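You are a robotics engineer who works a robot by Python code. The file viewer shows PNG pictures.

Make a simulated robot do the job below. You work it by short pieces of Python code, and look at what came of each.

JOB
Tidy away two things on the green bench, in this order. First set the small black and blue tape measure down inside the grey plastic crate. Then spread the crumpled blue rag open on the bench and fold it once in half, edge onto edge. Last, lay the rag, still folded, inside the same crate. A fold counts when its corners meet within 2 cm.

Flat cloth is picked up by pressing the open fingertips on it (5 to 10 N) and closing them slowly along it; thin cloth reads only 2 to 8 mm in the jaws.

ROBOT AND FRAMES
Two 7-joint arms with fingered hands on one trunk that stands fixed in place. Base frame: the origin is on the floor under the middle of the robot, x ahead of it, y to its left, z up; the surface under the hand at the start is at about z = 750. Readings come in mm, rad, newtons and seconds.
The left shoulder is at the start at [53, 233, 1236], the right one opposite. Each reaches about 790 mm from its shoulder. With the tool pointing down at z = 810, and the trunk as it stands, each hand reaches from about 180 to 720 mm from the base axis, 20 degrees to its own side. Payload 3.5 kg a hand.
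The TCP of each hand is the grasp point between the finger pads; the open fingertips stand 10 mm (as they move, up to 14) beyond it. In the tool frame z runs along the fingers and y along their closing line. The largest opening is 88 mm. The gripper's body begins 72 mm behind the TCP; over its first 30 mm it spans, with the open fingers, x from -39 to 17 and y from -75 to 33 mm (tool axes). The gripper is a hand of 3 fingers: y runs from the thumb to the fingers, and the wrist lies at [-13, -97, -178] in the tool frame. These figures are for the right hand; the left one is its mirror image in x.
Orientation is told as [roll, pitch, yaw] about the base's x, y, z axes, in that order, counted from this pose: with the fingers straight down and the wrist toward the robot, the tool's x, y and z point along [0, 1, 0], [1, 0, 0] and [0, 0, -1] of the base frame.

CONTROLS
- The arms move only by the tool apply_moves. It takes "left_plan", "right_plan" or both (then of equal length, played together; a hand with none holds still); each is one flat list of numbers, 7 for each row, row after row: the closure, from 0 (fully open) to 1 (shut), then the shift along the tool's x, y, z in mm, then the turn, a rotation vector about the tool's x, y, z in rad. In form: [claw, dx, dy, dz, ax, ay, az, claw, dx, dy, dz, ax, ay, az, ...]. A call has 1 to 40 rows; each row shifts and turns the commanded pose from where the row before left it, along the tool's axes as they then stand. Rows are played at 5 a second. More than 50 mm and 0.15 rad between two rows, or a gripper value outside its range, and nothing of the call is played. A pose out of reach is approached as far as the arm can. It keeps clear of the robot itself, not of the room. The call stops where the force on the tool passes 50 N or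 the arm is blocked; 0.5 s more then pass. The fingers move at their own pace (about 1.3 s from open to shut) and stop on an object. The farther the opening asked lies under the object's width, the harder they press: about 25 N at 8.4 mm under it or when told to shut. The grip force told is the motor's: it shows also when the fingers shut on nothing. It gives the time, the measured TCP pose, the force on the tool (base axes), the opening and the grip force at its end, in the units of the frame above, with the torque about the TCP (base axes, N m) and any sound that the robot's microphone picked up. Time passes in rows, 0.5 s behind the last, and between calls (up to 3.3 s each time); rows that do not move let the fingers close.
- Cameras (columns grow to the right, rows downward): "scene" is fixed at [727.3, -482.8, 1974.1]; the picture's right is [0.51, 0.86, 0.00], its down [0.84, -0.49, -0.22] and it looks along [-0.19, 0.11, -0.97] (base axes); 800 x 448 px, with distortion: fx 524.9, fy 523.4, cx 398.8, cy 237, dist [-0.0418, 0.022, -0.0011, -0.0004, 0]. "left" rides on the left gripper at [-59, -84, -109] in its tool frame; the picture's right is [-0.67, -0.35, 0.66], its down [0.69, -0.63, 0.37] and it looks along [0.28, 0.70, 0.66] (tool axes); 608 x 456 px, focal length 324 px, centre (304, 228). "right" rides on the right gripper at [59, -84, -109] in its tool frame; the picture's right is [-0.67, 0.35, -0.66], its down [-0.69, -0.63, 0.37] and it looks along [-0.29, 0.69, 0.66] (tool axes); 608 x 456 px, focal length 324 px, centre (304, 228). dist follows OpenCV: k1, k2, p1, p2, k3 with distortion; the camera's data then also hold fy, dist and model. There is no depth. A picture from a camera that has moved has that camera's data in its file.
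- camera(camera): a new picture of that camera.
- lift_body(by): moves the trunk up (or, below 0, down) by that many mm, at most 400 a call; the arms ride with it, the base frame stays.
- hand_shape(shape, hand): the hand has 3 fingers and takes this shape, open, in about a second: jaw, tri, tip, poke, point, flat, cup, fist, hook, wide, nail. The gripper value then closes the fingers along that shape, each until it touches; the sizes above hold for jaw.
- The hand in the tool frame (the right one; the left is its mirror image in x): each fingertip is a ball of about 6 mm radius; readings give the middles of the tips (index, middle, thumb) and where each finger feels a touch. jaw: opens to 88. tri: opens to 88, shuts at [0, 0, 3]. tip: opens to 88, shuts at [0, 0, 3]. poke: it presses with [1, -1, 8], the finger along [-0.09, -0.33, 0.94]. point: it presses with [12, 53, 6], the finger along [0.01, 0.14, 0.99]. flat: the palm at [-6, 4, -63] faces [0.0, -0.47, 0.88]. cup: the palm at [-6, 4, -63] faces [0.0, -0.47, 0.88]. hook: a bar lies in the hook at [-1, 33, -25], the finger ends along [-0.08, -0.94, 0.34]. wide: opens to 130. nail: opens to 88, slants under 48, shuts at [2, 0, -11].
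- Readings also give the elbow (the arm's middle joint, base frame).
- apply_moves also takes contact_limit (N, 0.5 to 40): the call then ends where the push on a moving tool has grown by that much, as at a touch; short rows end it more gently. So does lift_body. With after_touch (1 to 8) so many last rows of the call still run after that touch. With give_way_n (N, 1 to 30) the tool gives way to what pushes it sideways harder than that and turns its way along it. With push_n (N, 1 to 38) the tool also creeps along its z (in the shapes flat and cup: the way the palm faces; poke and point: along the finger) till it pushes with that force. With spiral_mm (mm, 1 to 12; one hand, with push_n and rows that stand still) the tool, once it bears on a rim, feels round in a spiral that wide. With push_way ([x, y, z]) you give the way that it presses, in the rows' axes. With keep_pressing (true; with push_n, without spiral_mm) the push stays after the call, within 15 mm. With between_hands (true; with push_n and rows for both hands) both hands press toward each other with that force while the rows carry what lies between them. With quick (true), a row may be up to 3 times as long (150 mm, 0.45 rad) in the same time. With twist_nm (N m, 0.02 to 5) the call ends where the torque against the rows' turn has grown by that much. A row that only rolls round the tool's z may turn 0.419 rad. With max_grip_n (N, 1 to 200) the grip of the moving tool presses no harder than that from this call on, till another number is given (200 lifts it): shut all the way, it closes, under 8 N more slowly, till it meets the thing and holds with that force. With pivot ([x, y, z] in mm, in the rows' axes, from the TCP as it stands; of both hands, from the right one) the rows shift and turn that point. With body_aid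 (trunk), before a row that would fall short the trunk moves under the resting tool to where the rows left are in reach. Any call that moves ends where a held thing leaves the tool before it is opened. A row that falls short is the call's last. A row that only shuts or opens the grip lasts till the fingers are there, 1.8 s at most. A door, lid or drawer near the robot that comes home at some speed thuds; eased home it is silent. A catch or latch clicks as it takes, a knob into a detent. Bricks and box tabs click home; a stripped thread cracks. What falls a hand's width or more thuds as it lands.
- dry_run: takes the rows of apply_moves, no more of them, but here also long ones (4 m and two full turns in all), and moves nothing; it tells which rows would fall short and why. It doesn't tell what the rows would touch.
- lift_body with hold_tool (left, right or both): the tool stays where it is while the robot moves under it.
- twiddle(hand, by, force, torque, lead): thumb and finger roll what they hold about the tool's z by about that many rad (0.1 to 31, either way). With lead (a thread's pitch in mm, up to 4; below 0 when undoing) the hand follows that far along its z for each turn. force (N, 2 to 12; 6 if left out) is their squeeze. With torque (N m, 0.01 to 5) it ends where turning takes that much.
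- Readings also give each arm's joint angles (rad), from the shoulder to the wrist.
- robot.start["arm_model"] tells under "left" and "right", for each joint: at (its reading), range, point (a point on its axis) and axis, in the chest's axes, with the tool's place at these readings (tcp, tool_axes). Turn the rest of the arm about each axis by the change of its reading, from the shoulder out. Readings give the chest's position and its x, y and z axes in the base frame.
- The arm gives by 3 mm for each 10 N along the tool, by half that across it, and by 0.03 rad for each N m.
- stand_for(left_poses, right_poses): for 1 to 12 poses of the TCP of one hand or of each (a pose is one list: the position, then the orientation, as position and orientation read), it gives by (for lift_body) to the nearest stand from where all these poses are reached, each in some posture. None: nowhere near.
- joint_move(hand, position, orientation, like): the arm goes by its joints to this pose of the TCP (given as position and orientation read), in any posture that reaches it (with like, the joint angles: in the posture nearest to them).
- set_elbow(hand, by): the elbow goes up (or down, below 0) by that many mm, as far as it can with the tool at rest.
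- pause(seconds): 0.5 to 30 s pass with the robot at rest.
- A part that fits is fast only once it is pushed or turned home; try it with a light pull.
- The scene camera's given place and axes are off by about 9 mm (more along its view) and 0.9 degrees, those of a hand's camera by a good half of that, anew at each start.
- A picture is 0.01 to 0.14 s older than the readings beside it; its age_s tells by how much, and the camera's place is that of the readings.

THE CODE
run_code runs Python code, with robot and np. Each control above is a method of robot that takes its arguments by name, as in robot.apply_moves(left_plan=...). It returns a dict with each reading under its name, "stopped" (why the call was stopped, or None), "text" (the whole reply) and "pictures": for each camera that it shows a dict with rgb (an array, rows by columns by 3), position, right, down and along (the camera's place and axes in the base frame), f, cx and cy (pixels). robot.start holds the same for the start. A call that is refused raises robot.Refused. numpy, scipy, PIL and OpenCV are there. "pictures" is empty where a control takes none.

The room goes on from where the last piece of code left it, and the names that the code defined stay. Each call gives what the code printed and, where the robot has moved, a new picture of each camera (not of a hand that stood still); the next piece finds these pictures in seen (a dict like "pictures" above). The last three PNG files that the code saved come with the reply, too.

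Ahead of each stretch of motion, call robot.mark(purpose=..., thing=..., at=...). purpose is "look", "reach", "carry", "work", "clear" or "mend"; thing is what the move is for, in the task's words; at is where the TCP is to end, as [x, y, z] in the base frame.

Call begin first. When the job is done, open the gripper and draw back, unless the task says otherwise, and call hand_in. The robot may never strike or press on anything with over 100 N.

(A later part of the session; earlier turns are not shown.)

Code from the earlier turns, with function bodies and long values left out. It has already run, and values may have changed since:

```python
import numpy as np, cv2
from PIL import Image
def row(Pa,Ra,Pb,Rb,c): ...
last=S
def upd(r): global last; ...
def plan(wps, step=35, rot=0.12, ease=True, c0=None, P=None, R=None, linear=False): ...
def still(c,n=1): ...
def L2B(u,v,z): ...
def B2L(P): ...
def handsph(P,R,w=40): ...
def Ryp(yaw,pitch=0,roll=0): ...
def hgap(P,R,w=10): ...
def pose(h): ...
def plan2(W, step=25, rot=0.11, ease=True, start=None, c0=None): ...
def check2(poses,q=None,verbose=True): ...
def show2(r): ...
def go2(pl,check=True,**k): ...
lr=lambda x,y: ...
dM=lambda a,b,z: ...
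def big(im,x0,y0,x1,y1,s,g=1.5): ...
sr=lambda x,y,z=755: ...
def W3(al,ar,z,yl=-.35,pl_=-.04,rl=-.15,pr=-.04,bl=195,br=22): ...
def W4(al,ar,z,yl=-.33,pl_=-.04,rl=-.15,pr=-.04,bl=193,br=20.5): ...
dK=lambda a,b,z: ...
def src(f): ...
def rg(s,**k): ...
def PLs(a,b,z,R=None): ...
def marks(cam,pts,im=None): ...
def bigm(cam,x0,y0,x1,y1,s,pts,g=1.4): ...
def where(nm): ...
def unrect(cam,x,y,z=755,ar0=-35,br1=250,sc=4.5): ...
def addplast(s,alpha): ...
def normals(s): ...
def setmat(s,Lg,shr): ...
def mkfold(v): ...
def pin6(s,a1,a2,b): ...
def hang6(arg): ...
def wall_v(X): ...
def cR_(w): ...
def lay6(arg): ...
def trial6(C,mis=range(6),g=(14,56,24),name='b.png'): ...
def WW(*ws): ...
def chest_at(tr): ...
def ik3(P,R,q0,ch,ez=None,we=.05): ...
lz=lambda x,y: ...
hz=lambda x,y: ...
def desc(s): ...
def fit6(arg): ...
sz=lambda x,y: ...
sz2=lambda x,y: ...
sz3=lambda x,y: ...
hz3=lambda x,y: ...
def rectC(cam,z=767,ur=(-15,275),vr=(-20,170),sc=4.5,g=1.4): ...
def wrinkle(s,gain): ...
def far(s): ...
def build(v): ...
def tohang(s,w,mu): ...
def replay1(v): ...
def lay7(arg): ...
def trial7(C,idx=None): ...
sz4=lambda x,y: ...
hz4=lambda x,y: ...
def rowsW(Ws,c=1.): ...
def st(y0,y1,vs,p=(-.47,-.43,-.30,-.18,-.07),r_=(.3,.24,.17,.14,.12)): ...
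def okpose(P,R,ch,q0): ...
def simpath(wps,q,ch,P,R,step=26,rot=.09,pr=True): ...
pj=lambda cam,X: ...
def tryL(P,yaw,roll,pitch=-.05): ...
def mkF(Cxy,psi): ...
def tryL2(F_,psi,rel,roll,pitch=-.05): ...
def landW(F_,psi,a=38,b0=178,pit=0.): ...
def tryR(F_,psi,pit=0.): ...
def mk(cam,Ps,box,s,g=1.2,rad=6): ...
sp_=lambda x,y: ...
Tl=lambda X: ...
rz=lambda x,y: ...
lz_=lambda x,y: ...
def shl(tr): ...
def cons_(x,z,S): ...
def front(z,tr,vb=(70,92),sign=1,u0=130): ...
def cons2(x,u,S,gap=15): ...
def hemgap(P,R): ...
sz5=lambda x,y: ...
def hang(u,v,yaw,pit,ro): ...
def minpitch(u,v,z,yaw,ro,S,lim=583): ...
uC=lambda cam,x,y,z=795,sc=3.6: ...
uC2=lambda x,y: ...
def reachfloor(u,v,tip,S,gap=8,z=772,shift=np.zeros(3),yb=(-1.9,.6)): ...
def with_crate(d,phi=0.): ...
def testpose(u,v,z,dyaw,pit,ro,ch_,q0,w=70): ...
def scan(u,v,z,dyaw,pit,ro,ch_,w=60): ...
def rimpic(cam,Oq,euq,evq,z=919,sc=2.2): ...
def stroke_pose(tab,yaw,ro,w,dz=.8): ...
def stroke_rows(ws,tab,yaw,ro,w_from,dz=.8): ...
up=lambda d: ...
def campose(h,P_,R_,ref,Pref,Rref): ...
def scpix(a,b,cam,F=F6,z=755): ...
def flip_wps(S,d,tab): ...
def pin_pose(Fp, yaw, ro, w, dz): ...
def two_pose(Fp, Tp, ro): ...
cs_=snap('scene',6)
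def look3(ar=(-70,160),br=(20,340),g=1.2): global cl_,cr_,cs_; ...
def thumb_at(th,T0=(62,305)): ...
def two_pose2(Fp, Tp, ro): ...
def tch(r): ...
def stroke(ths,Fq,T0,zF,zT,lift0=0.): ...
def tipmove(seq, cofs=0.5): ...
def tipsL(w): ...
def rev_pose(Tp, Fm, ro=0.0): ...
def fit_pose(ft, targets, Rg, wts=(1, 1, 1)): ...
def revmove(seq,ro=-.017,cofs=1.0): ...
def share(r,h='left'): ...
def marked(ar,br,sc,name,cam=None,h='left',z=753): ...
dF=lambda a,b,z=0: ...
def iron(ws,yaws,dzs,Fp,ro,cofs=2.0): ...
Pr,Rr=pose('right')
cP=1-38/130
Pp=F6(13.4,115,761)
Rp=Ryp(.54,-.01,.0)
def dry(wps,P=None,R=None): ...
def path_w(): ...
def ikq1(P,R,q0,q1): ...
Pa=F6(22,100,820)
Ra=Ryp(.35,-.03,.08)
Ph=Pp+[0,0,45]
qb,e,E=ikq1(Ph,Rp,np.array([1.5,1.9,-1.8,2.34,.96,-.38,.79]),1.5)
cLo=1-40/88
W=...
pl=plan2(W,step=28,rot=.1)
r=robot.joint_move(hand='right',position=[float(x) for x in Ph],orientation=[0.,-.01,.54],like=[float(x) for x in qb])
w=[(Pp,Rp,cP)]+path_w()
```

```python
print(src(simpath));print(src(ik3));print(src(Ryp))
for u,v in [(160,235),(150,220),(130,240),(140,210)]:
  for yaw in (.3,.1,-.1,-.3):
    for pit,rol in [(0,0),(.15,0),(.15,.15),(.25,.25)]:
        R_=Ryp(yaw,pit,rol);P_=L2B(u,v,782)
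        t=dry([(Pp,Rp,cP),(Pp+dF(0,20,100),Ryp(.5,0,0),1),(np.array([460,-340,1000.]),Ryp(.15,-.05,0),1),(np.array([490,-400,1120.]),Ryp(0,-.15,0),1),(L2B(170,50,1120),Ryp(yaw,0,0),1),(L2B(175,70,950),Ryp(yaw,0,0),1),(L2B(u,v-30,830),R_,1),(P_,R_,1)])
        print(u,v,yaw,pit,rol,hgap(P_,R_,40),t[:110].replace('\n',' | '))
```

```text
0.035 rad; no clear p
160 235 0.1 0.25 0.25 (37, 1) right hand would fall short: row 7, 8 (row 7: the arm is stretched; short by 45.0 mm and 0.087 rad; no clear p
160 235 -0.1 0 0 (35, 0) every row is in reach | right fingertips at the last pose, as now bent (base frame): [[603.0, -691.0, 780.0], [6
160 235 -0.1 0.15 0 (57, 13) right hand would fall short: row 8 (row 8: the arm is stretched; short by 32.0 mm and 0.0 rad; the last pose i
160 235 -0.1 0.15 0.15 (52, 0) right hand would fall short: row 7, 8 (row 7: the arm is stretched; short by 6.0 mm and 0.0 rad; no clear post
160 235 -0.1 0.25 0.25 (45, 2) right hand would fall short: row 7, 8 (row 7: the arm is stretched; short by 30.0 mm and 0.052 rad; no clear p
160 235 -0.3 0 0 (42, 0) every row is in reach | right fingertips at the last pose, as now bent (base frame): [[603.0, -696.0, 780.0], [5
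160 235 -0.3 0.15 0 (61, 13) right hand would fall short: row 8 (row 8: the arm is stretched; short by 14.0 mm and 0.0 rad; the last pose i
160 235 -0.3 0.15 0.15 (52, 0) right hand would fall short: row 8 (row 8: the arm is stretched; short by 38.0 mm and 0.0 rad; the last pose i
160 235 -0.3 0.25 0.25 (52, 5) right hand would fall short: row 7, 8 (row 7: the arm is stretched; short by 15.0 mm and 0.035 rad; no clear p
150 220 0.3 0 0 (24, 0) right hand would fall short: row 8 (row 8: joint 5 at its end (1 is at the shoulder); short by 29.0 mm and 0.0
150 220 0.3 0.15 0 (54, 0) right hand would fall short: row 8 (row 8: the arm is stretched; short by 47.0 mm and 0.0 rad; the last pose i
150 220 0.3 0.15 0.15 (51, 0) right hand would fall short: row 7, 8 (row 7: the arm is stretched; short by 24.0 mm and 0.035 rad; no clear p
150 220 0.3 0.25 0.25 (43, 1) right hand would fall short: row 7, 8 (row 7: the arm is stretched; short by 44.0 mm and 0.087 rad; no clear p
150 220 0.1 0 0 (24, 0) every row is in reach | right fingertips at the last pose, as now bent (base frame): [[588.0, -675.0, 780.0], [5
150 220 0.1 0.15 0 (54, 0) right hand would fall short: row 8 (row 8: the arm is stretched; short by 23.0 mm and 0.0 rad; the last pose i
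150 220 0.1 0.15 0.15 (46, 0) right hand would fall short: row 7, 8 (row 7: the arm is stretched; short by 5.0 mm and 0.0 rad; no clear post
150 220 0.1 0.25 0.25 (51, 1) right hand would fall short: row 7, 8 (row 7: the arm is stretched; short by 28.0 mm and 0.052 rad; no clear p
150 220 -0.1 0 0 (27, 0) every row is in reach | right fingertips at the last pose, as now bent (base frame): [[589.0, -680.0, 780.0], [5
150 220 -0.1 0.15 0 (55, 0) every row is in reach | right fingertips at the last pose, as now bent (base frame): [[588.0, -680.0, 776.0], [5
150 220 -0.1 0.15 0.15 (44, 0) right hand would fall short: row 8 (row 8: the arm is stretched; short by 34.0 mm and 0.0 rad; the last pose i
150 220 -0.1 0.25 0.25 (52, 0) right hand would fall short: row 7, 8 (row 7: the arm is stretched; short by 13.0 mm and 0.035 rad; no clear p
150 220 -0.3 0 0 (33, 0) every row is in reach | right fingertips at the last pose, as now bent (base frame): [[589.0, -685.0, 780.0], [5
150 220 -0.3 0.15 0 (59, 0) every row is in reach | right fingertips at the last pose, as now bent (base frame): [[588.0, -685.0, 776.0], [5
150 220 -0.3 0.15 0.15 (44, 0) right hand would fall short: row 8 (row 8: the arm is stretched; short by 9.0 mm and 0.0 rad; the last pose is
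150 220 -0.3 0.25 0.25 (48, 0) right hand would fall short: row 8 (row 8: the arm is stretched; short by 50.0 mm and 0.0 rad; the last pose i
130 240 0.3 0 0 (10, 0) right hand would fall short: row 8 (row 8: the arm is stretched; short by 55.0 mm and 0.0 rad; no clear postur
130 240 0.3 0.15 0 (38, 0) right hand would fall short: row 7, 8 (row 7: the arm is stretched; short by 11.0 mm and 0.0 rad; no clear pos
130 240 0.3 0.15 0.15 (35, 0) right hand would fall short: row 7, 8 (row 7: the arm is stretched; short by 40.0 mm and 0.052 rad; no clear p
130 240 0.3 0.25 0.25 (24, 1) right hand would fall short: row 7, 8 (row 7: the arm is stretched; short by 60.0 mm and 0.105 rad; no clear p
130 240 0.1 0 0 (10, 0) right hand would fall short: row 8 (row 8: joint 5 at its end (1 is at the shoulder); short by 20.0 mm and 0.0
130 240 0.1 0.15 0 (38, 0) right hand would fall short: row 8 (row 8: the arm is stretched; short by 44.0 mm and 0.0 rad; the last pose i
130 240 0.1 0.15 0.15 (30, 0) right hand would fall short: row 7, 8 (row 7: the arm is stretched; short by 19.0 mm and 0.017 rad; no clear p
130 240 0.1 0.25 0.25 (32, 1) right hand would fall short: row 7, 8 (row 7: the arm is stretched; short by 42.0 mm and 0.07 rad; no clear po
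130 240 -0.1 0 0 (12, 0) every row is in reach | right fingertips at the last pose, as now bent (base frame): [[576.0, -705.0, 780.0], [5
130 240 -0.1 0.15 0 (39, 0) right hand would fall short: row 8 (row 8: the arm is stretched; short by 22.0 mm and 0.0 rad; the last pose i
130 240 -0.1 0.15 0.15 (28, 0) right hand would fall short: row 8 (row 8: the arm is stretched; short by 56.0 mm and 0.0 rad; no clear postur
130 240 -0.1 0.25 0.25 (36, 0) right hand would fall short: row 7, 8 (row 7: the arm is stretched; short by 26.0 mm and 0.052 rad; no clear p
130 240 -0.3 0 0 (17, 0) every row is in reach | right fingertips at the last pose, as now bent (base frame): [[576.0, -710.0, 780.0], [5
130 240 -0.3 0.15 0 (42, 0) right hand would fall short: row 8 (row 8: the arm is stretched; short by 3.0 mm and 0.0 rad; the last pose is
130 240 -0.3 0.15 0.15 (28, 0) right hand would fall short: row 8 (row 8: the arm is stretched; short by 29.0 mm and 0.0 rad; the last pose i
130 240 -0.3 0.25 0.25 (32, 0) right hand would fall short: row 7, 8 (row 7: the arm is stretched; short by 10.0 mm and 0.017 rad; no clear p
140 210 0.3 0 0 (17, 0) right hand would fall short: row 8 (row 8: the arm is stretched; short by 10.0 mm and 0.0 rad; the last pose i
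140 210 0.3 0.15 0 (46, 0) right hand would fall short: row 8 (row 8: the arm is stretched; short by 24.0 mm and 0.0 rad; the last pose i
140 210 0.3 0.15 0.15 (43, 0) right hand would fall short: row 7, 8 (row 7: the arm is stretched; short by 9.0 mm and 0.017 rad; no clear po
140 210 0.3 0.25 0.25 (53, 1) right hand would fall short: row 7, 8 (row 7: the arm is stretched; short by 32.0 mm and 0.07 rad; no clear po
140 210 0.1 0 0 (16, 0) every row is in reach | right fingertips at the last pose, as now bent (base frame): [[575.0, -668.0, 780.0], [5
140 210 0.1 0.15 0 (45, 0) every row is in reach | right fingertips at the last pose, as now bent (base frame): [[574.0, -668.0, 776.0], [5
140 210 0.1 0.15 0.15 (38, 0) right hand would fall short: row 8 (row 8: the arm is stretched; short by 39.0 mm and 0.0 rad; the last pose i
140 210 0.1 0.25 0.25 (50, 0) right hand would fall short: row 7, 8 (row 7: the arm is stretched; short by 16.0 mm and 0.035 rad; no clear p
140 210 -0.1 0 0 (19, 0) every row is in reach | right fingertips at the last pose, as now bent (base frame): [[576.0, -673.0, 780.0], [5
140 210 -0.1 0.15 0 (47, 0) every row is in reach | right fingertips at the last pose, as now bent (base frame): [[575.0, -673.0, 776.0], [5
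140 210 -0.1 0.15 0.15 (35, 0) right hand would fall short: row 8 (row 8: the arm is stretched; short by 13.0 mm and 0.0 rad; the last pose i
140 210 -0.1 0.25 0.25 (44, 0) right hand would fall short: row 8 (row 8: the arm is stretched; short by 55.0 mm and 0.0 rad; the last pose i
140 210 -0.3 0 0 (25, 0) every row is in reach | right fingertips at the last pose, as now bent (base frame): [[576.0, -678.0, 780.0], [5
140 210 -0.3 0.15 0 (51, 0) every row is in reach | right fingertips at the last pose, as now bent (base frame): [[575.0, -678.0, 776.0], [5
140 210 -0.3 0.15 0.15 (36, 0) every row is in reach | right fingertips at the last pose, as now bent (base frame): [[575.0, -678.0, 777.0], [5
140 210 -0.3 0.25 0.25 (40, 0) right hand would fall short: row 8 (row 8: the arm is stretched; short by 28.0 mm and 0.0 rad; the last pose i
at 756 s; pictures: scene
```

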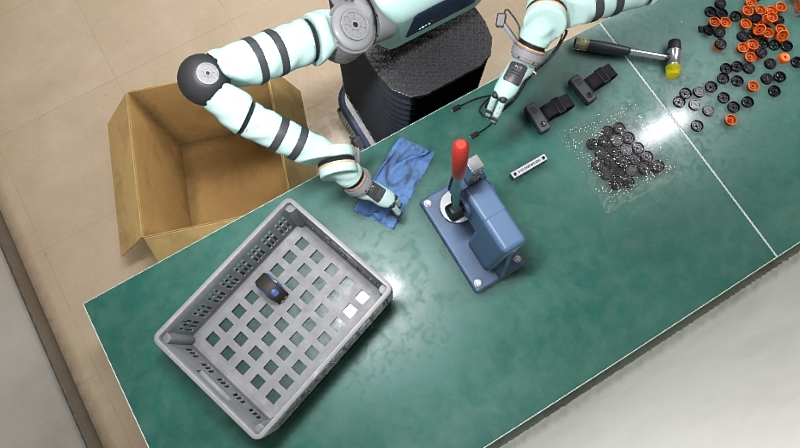

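```python
print(src(handsph))
def lead(yaw): return [(Pp,Rp,cP),(Pp+dF(0,20,100),Ryp(.5,0,0),1),(np.array([460,-340,1000.]),Ryp(.15,-.05,0),1),(np.array([490,-400,1120.]),Ryp(0,-.15,0),1),(L2B(185,60,1120),Ryp(-.1,-.1,0),1),(L2B(185,75,945),Ryp(-.1,0,0),1)]
for u,v in [(165,230),(175,230),(185,230),(175,245),(175,215)]:
  for yaw in (.3,.2,.1,0):
    s=''
    for pit,rol in [(0,0),(-.07,0),(0,-.1),(-.07,-.1),(0,-.2)]:
        R_=Ryp(yaw,pit,rol);P_=L2B(u,v,780)
        t=dry(lead(yaw)+[(L2B(u,v-22,828),R_,1),(P_,R_,1)])
        import re
        m=re.search(r'short by ([\d.]+)',t)
        s+=f" | {pit},{rol}: g{hgap(P_,R_,40)[0]} "+('ok' if 'every row' in t else ('J' if 'joint' in t else 'S')+m.group(1))
    print(u,v,yaw,s)
```

```text
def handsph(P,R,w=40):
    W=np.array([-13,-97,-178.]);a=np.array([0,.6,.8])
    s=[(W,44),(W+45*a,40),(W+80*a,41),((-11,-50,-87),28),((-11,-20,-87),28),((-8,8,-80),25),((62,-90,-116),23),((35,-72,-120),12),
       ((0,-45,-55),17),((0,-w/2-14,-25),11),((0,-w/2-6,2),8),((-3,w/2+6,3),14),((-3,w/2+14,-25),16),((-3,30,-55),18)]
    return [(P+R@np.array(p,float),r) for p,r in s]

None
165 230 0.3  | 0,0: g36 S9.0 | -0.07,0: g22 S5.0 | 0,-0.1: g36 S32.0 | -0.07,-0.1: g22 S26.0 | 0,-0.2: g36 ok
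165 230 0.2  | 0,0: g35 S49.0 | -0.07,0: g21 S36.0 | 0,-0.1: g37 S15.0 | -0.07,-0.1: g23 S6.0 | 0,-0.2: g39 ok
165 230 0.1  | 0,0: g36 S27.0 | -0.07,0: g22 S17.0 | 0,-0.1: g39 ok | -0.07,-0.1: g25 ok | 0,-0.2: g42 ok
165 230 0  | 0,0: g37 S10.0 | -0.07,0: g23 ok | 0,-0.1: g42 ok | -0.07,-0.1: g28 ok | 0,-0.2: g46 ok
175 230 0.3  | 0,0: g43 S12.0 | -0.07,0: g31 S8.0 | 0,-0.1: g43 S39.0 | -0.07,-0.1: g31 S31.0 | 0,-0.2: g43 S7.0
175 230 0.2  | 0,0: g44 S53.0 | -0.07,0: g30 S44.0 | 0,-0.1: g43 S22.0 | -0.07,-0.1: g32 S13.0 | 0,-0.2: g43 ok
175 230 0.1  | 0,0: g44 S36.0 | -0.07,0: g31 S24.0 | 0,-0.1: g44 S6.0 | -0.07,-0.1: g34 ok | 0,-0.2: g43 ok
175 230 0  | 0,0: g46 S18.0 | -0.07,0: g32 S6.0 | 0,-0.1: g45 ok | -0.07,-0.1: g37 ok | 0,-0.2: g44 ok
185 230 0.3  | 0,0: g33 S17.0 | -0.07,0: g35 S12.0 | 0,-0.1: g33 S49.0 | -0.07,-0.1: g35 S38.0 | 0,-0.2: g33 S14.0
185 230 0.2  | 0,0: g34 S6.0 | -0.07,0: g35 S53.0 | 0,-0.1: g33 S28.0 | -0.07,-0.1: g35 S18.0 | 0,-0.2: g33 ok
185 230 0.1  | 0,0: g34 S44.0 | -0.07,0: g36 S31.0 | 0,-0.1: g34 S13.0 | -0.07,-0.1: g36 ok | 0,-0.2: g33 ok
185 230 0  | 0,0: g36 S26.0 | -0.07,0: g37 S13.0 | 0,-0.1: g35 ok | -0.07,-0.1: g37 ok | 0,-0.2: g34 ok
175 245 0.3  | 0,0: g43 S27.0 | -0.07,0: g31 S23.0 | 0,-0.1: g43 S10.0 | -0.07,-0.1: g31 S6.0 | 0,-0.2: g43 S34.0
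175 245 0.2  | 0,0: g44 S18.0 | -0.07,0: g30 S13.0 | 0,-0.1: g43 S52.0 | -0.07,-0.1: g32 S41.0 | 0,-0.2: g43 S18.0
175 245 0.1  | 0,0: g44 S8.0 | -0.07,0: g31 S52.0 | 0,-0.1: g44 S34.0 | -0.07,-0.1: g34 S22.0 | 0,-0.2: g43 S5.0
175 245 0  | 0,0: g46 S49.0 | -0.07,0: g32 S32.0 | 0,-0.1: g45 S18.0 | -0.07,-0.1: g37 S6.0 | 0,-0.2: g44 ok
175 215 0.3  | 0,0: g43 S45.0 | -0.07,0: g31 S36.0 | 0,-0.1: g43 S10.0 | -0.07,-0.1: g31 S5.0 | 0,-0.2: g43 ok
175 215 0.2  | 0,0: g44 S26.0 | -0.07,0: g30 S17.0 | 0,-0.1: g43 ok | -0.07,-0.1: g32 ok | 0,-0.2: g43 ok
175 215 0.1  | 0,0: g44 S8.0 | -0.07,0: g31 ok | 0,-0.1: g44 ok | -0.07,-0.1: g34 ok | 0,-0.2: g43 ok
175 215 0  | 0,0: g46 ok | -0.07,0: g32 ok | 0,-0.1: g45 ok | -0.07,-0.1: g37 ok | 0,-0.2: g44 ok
at 756 s; pictures: scene
```

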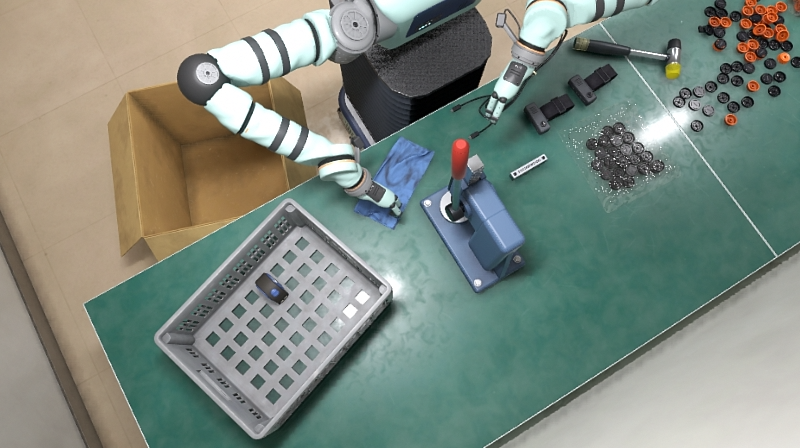

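```python
robot.mark(purpose='reach',thing='folded blue rag',at=[float(x) for x in Pp])
P_,R_=pose('right')
pl=plan([(Pp+[0,0,2.5],Ryp(.54,-.012,0),cP)],step=14,P=P_,R=R_)
r=robot.apply_moves(right_plan=pl);upd(r);show2(r)
r=robot.apply_moves(right_plan=still(cP,5),push_n=5);upd(r);show2(r)
share(r,'right');tch(r)
look3()
```

```text
t 757.2 stopped None
  left P [397.5, -39.1, 986.3] o [0.001, -0.152, -1.001] F [0.0, -0.1, 0.3] w 37.5 g 0.1 elbow [377.3, 357.3, 1152.6] q [2.04, 0.98, -1.2, 2.31, 1.64, -1.19, 1.32]
  right P [414.2, -322.1, 764.3] o [0.004, -0.01, 0.545] F [-0.5, -0.2, 0.9] w 37.3 g 0.1 elbow [149.0, -526.0, 1115.4] q [1.32, 1.92, -1.61, 2.36, 1.03, -0.39, 0.73]
t 758.4 stopped None
  left P [397.4, -38.8, 986.3] o [0.001, -0.152, -1.001] F [0.2, 0.2, 0.5] w 37.5 g 0.0 elbow [377.3, 357.3, 1152.6] q [2.04, 0.98, -1.2, 2.31, 1.64, -1.19, 1.31]
  right P [414.4, -322.4, 760.2] o [0.004, -0.01, 0.545] F [1.5, -0.8, 6.1] w 37.5 g 0.0 elbow [152.7, -523.8, 1114.9] q [1.31, 1.92, -1.61, 2.35, 1.0, -0.39, 0.76]
F [ 1.5 -0.8  6.1] M [20. 50.  0.] fingers N 2.1 thumb N 4.0
[]
left [[-49.7, 365.5, 985.6], [-62.9, 368.4, 986.7], [-40.1, 415.7, 981.0]]
right [[-8.4, 126.0, 757.9], [-12.0, 112.0, 758.0], [37.9, 108.1, 756.9]]
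at 758 s; pictures: scene, right, a.png, b.png, c.png
```

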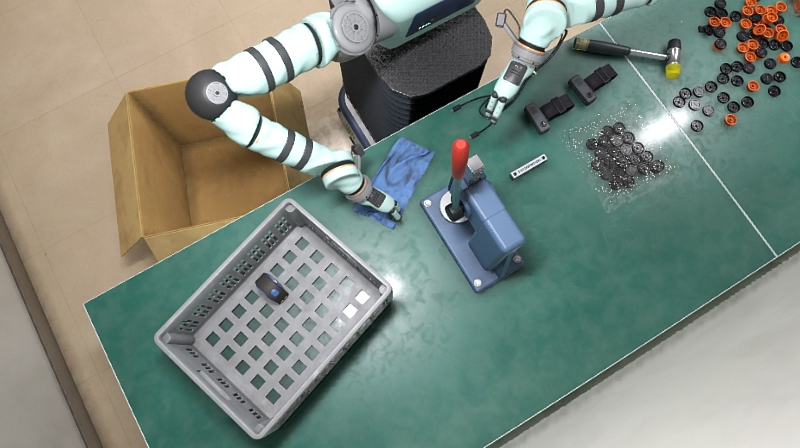

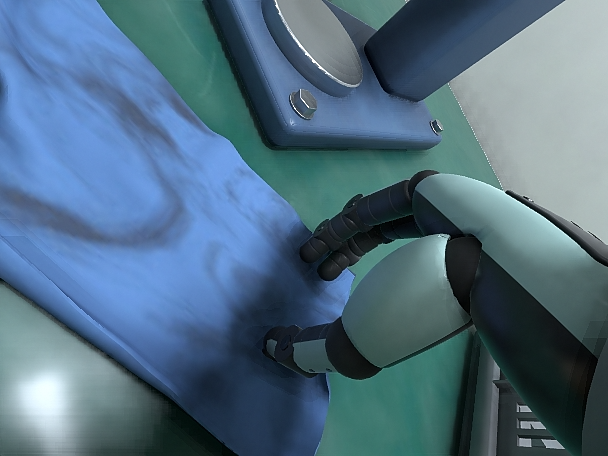

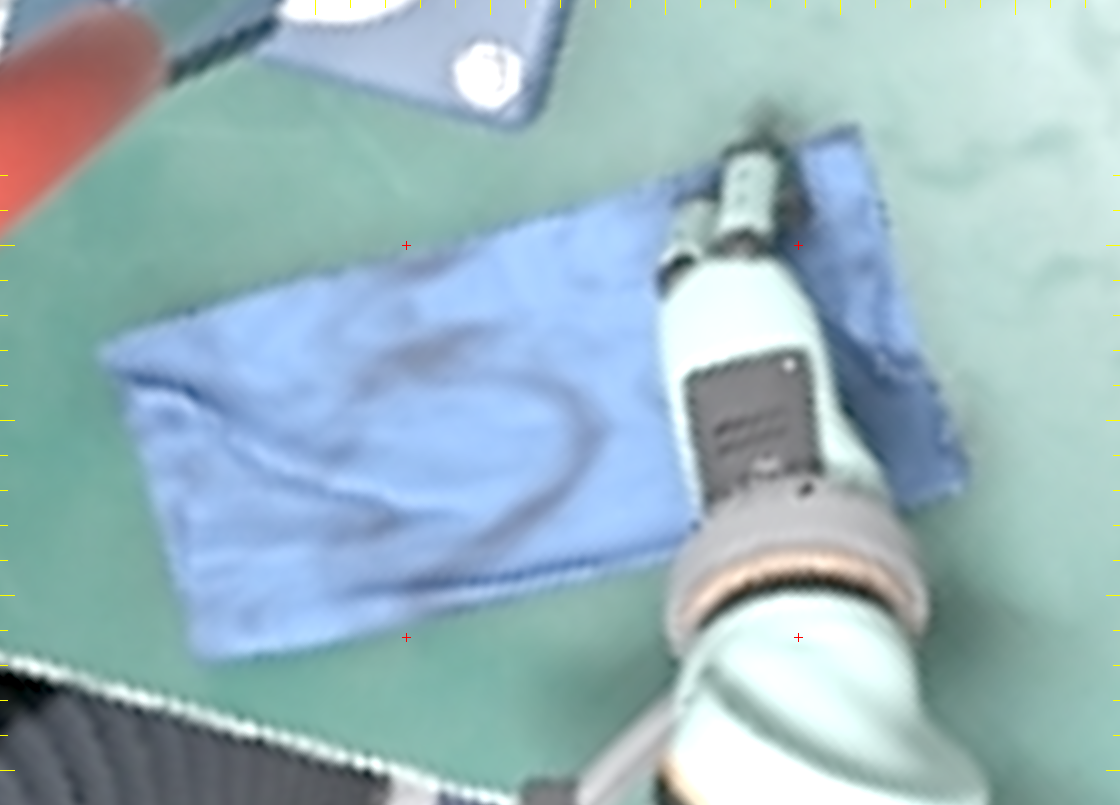

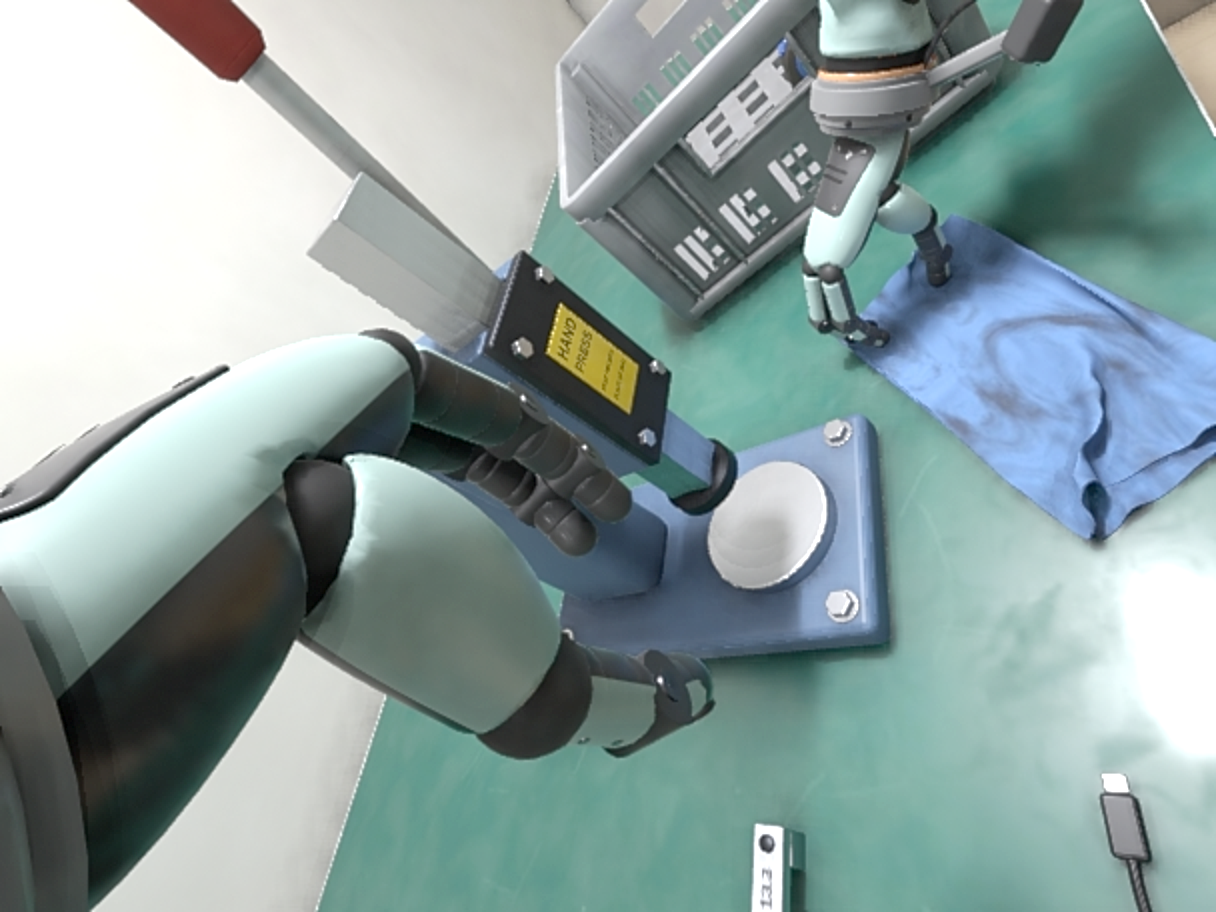

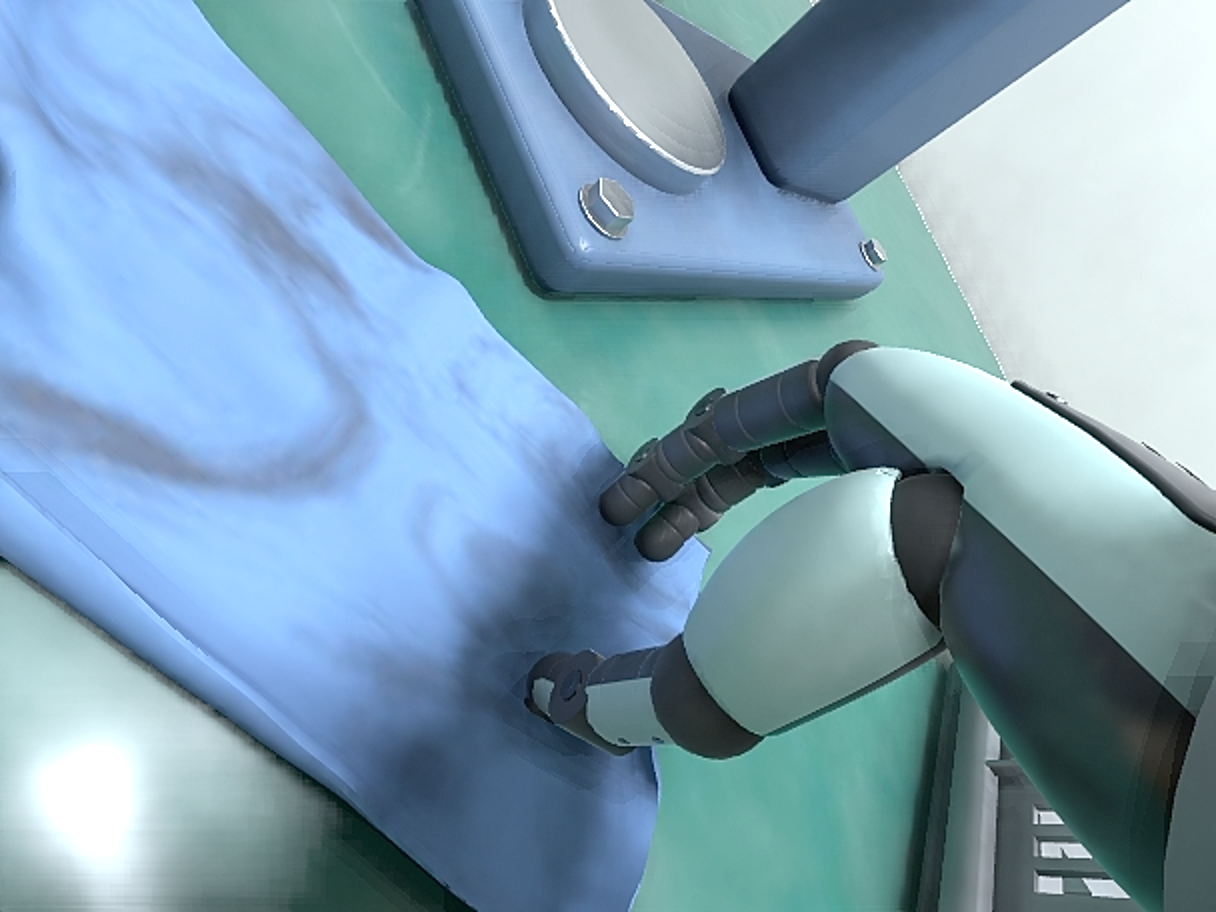

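```python
rows=[]
for c in np.linspace(cP,1,10)[1:]: rows+=still(float(c))
rows+=still(1.,2)
r=robot.apply_moves(right_plan=rows,push_n=5,max_grip_n=14);upd(r);show2(r)
share(r,'right');tch(r)
look3()
```

```text
t 762.7 stopped None
  left P [397.9, -38.3, 986.2] o [0.001, -0.152, -1.001] F [0.0, -1.0, 0.8] w 37.5 g 0.1 elbow [373.7, 358.3, 1149.9] q [2.04, 0.98, -1.2, 2.31, 1.64, -1.19, 1.31]
  right P [414.3, -321.6, 759.2] o [0.003, -0.012, 0.545] F [0.5, -0.8, 4.9] w 7.1 g 14.2 elbow [155.5, -525.6, 1113.8] q [1.31, 1.91, -1.61, 2.35, 0.98, -0.39, 0.77]
F [ 0.5 -0.8  4.9] M [  0.   0. -20.] fingers N 1.7 thumb N 3.2
[]
left [[-50.3, 365.8, 985.5], [-63.6, 368.7, 986.6], [-40.7, 416.1, 980.9]]
right [[7.8, 122.0, 757.5], [4.2, 108.6, 757.8], [19.2, 115.1, 758.5]]
at 763 s; pictures: scene, right, a.png, b.png, c.png
```

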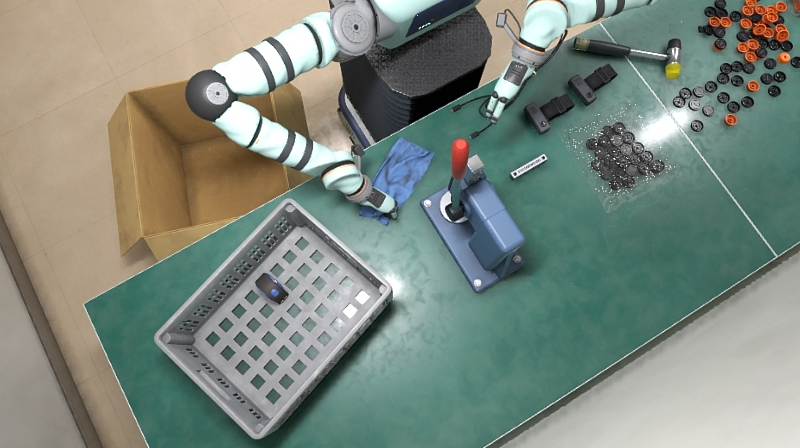

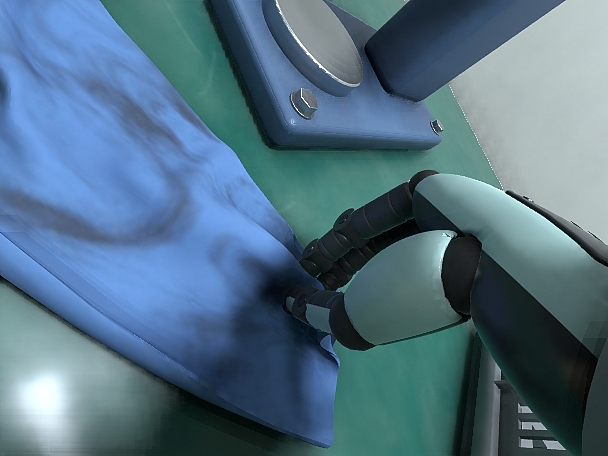

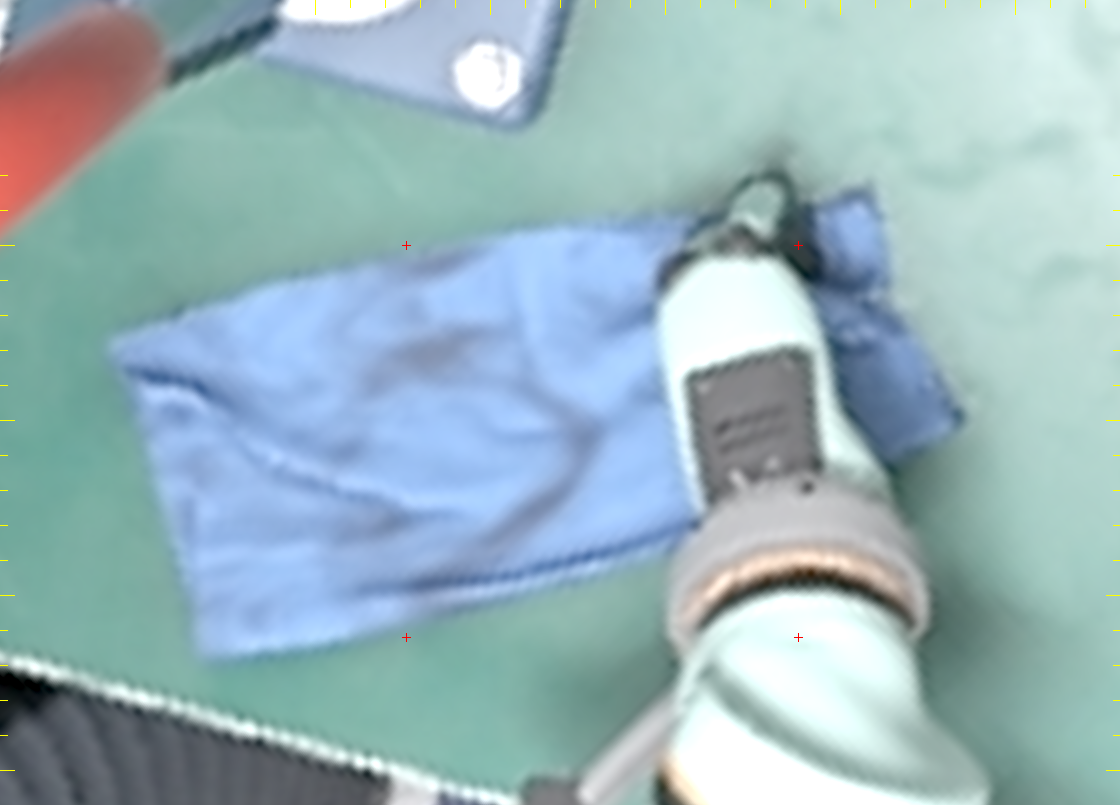

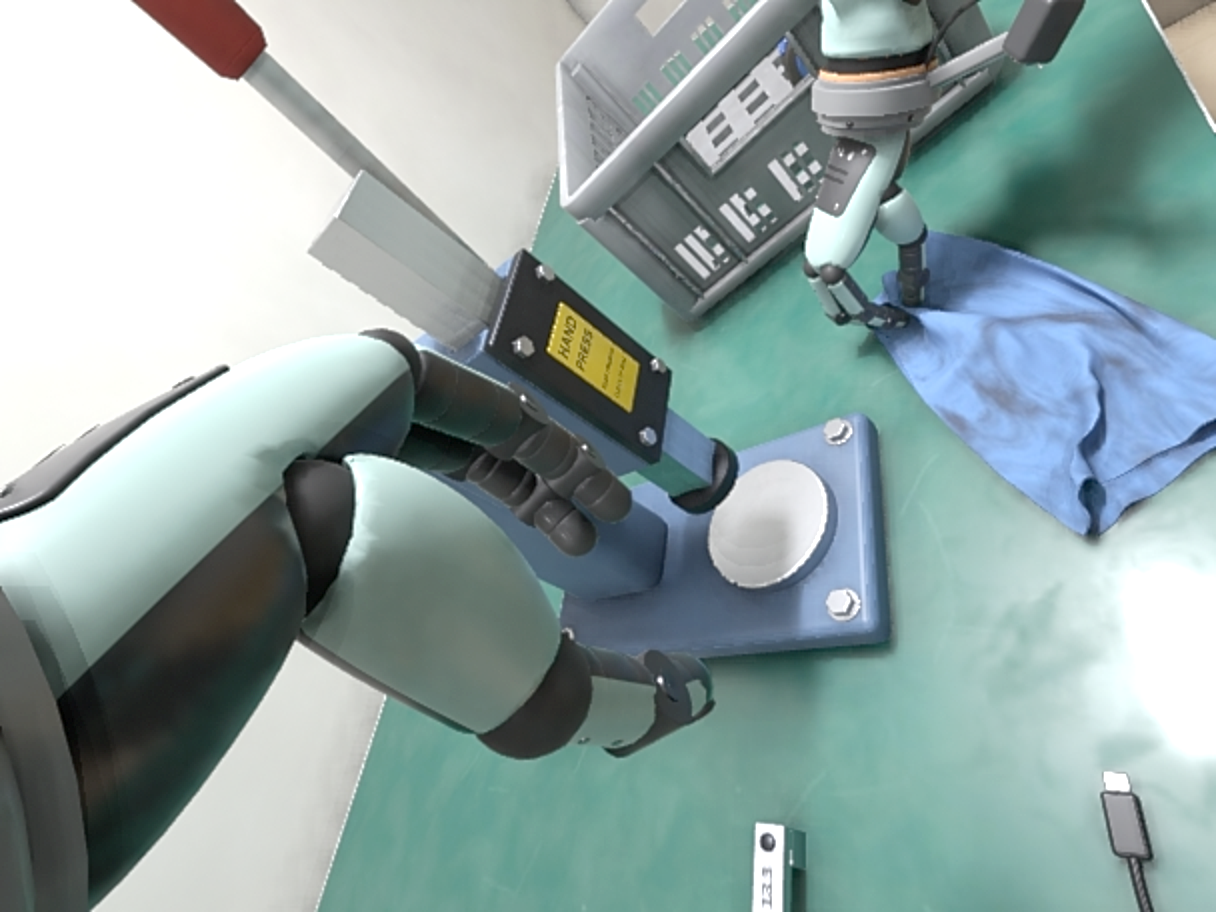

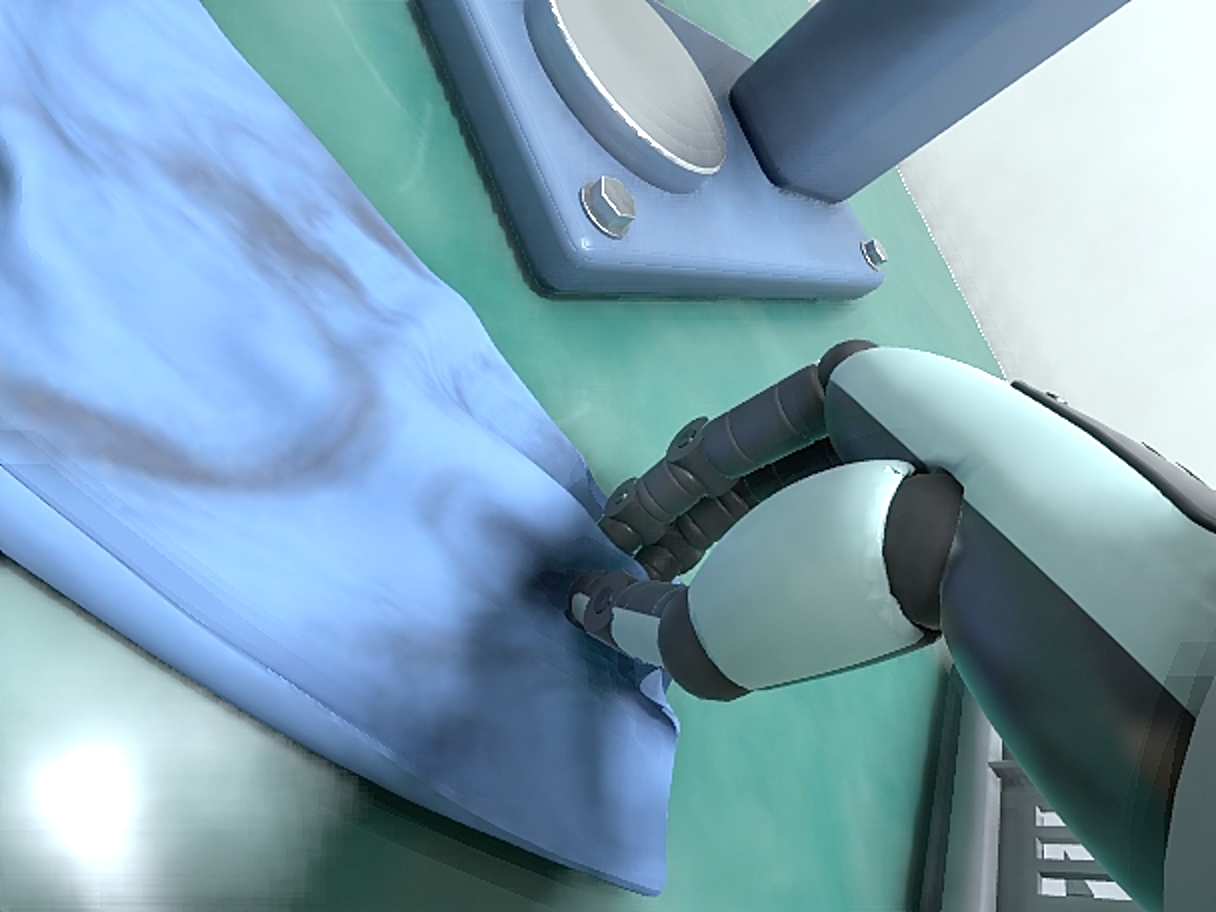

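```python
robot.mark(purpose='carry',thing='folded blue rag',at=[float(x) for x in L2B(175,232,780)])
P_,R_=pose('right')
pl=plan([(P_+dF(0,2,25),Ryp(.54,0,0),1),(Pp+dF(0,18,90),Ryp(.5,0,0),1)],step=13,P=P_,R=R_)
r=go2(dict(right_plan=pl));look3()
```

```text
t 764.9 stopped None
  left P [398.0, -38.5, 986.3] o [0.001, -0.152, -1.001] F [0.0, -0.5, -0.9] w 37.5 g 0.0 elbow [373.1, 355.5, 1147.1] q [2.04, 0.98, -1.2, 2.31, 1.64, -1.19, 1.31]
  right P [408.6, -303.1, 850.9] o [-0.001, -0.002, 0.504] F [-0.1, 0.9, -0.3] w 6.4 g 13.3 elbow [115.4, -520.7, 1139.8] q [1.46, 2.07, -1.41, 2.48, 1.53, -0.64, 0.61]
left [[-50.4, 365.6, 985.6], [-63.6, 368.5, 986.7], [-40.7, 415.9, 981.0]]
right [[8.0, 139.7, 848.2], [4.8, 127.5, 849.4], [19.6, 134.6, 850.3]]
at 765 s; pictures: scene, right, a.png, b.png, c.png
```

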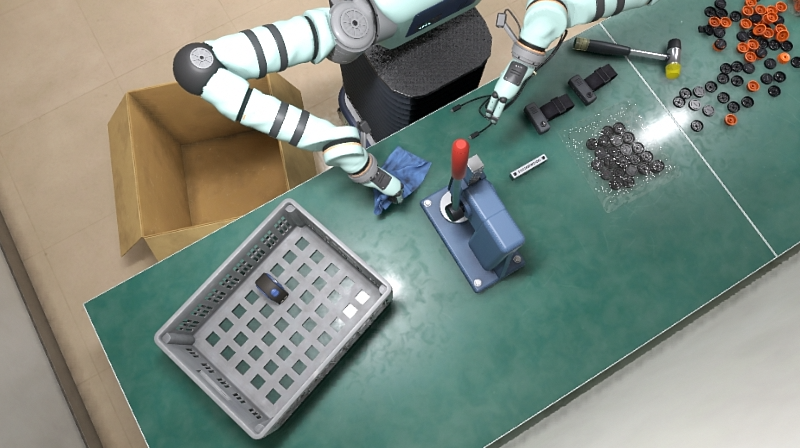

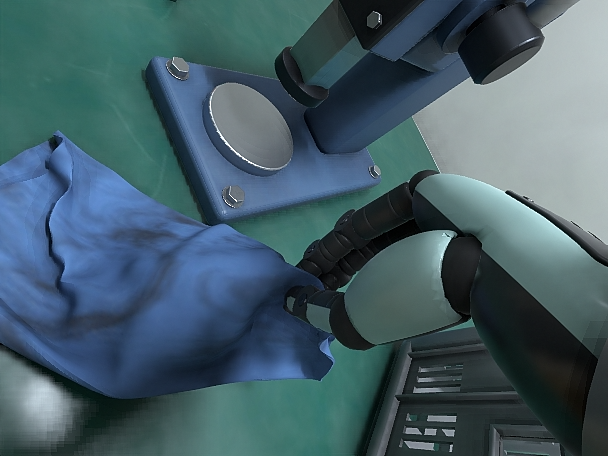

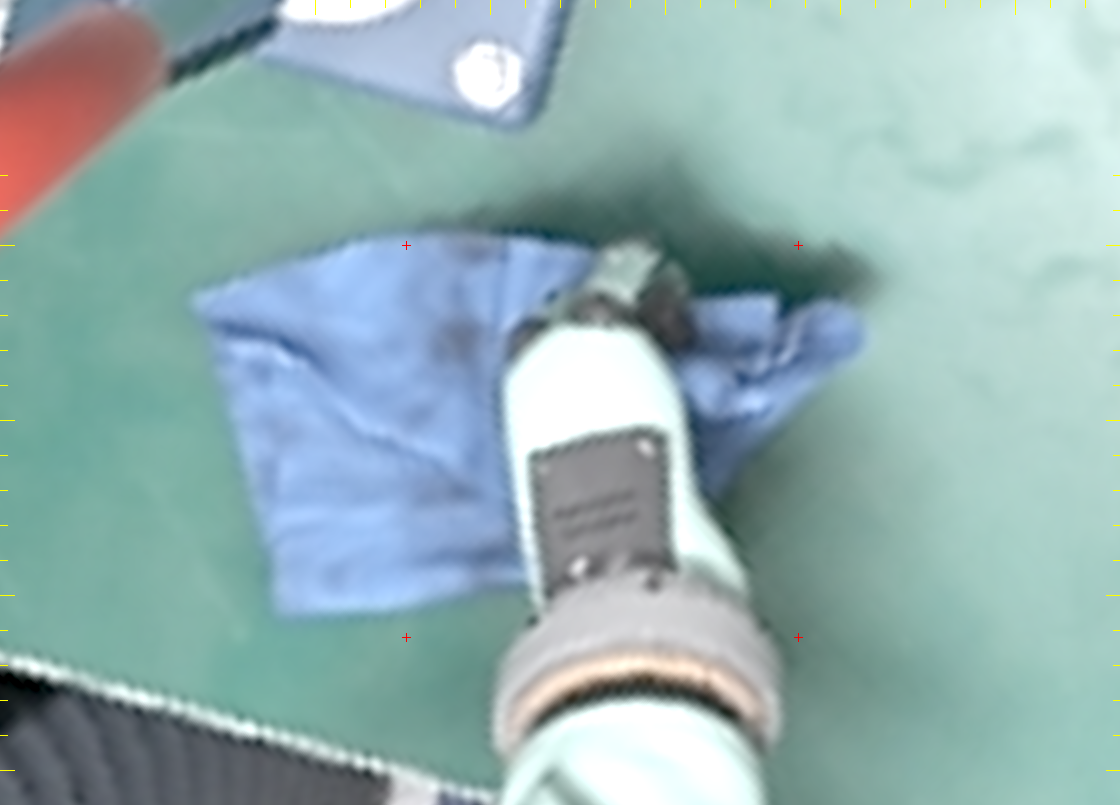

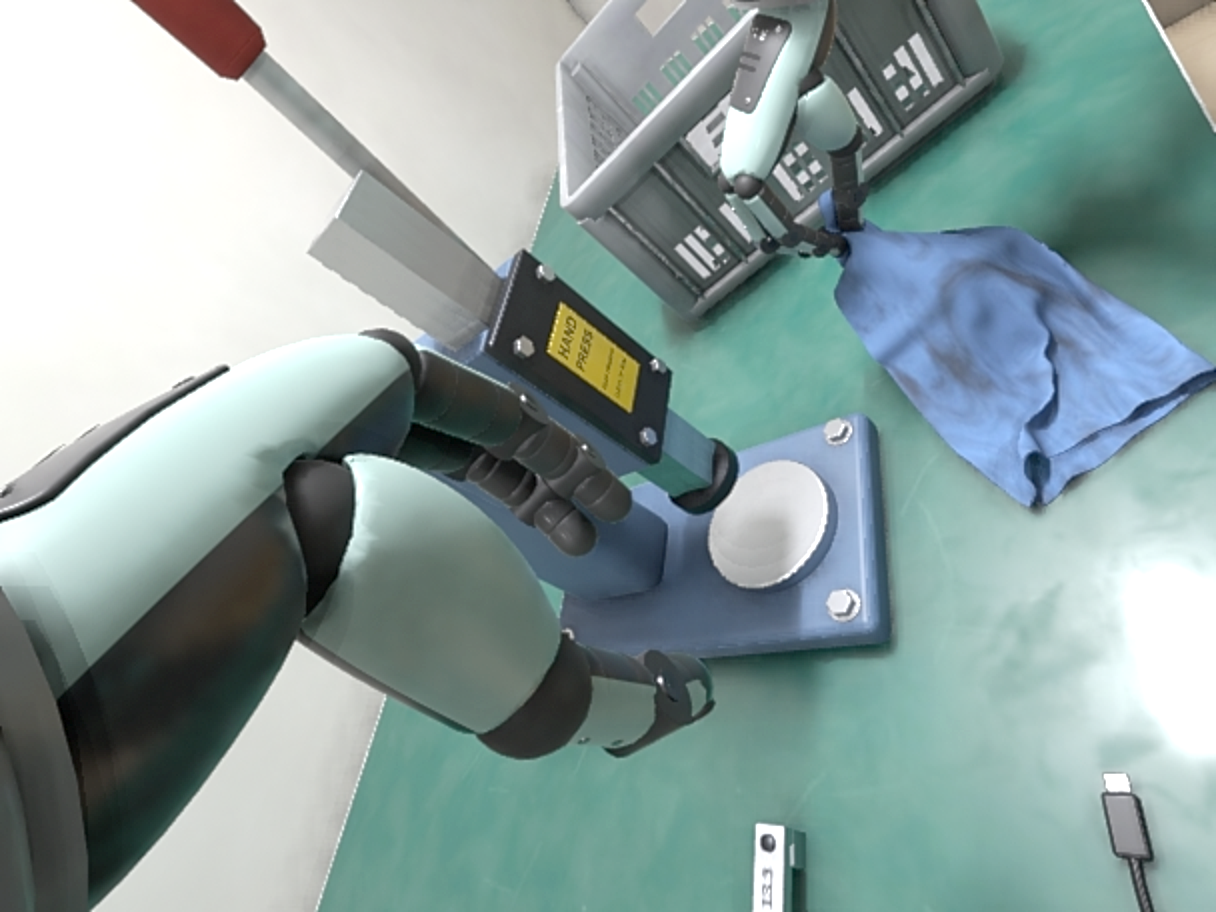

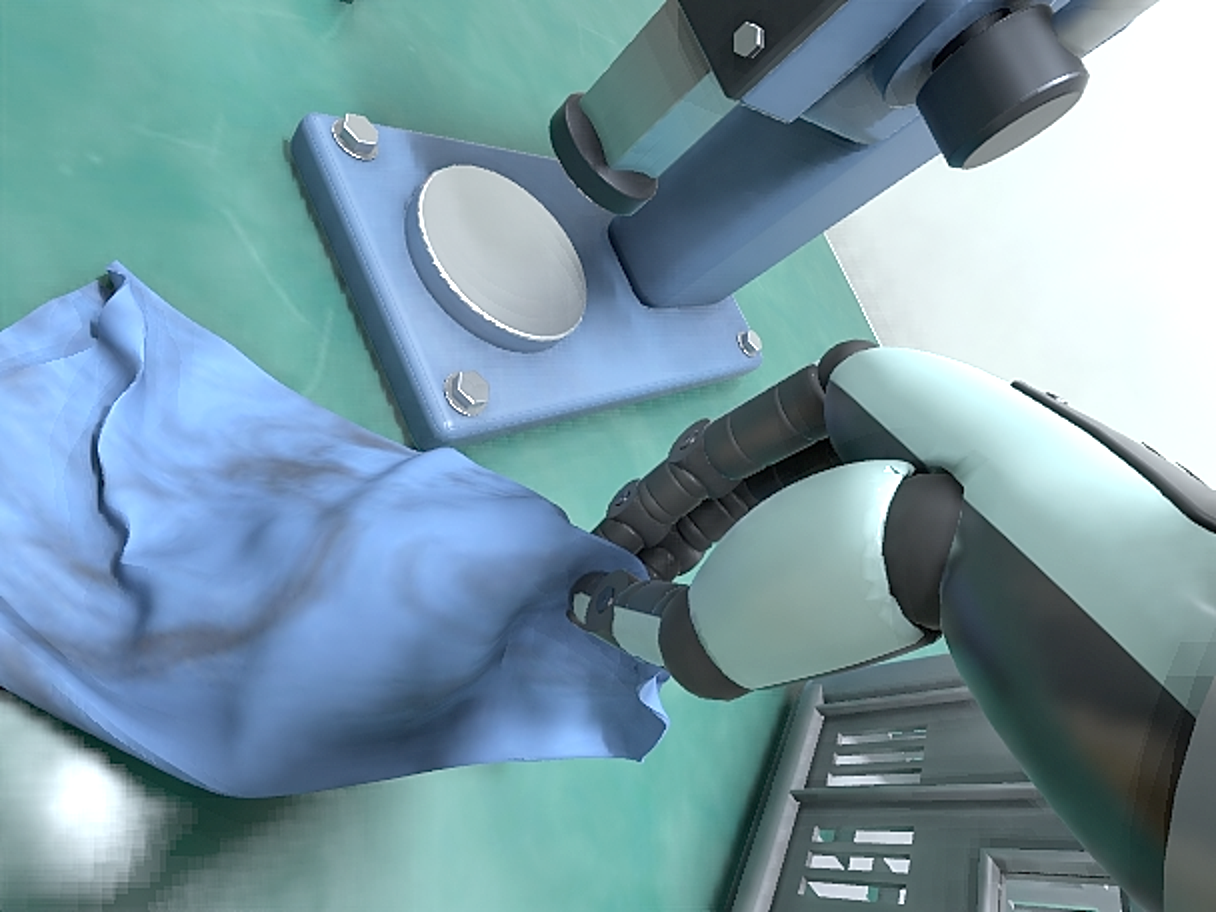

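```python
P_,R_=pose('right')
pl=plan([(np.array([425,-305,925.]),Ryp(.38,-.02,0),1),(np.array([450,-335,1010.]),Ryp(.2,-.05,0),1),(np.array([478,-385,1105.]),Ryp(.0,-.12,0),1)],step=17,P=P_,R=R_)
r=go2(dict(right_plan=pl));look3()
Image.fromarray(big(cs_['rgb'],250,130,490,330,5,1.1)).save('a.png')
```

```text
t 769.1 stopped None
  left P [397.9, -38.5, 986.2] o [0.001, -0.152, -1.001] F [0.2, -0.1, -1.2] w 37.5 g 0.0 elbow [378.5, 358.6, 1145.5] q [2.04, 0.98, -1.2, 2.31, 1.65, -1.19, 1.31]
  right P [479.9, -385.1, 1103.8] o [-0.001, -0.118, -0.001] F [0.9, -0.3, 0.5] w 5.7 g 13.9 elbow [127.3, -514.7, 1146.9] q [1.75, 2.0, -0.87, 1.98, 2.19, -1.56, 1.01]
left [[-50.3, 365.7, 985.5], [-63.5, 368.5, 986.6], [-40.6, 415.9, 980.9]]
right [[-40.1, 38.8, 1101.7], [-36.6, 25.0, 1103.3], [-27.1, 38.4, 1102.6]]
at 772 s; pictures: scene, right, b.png, c.png, a.png
```

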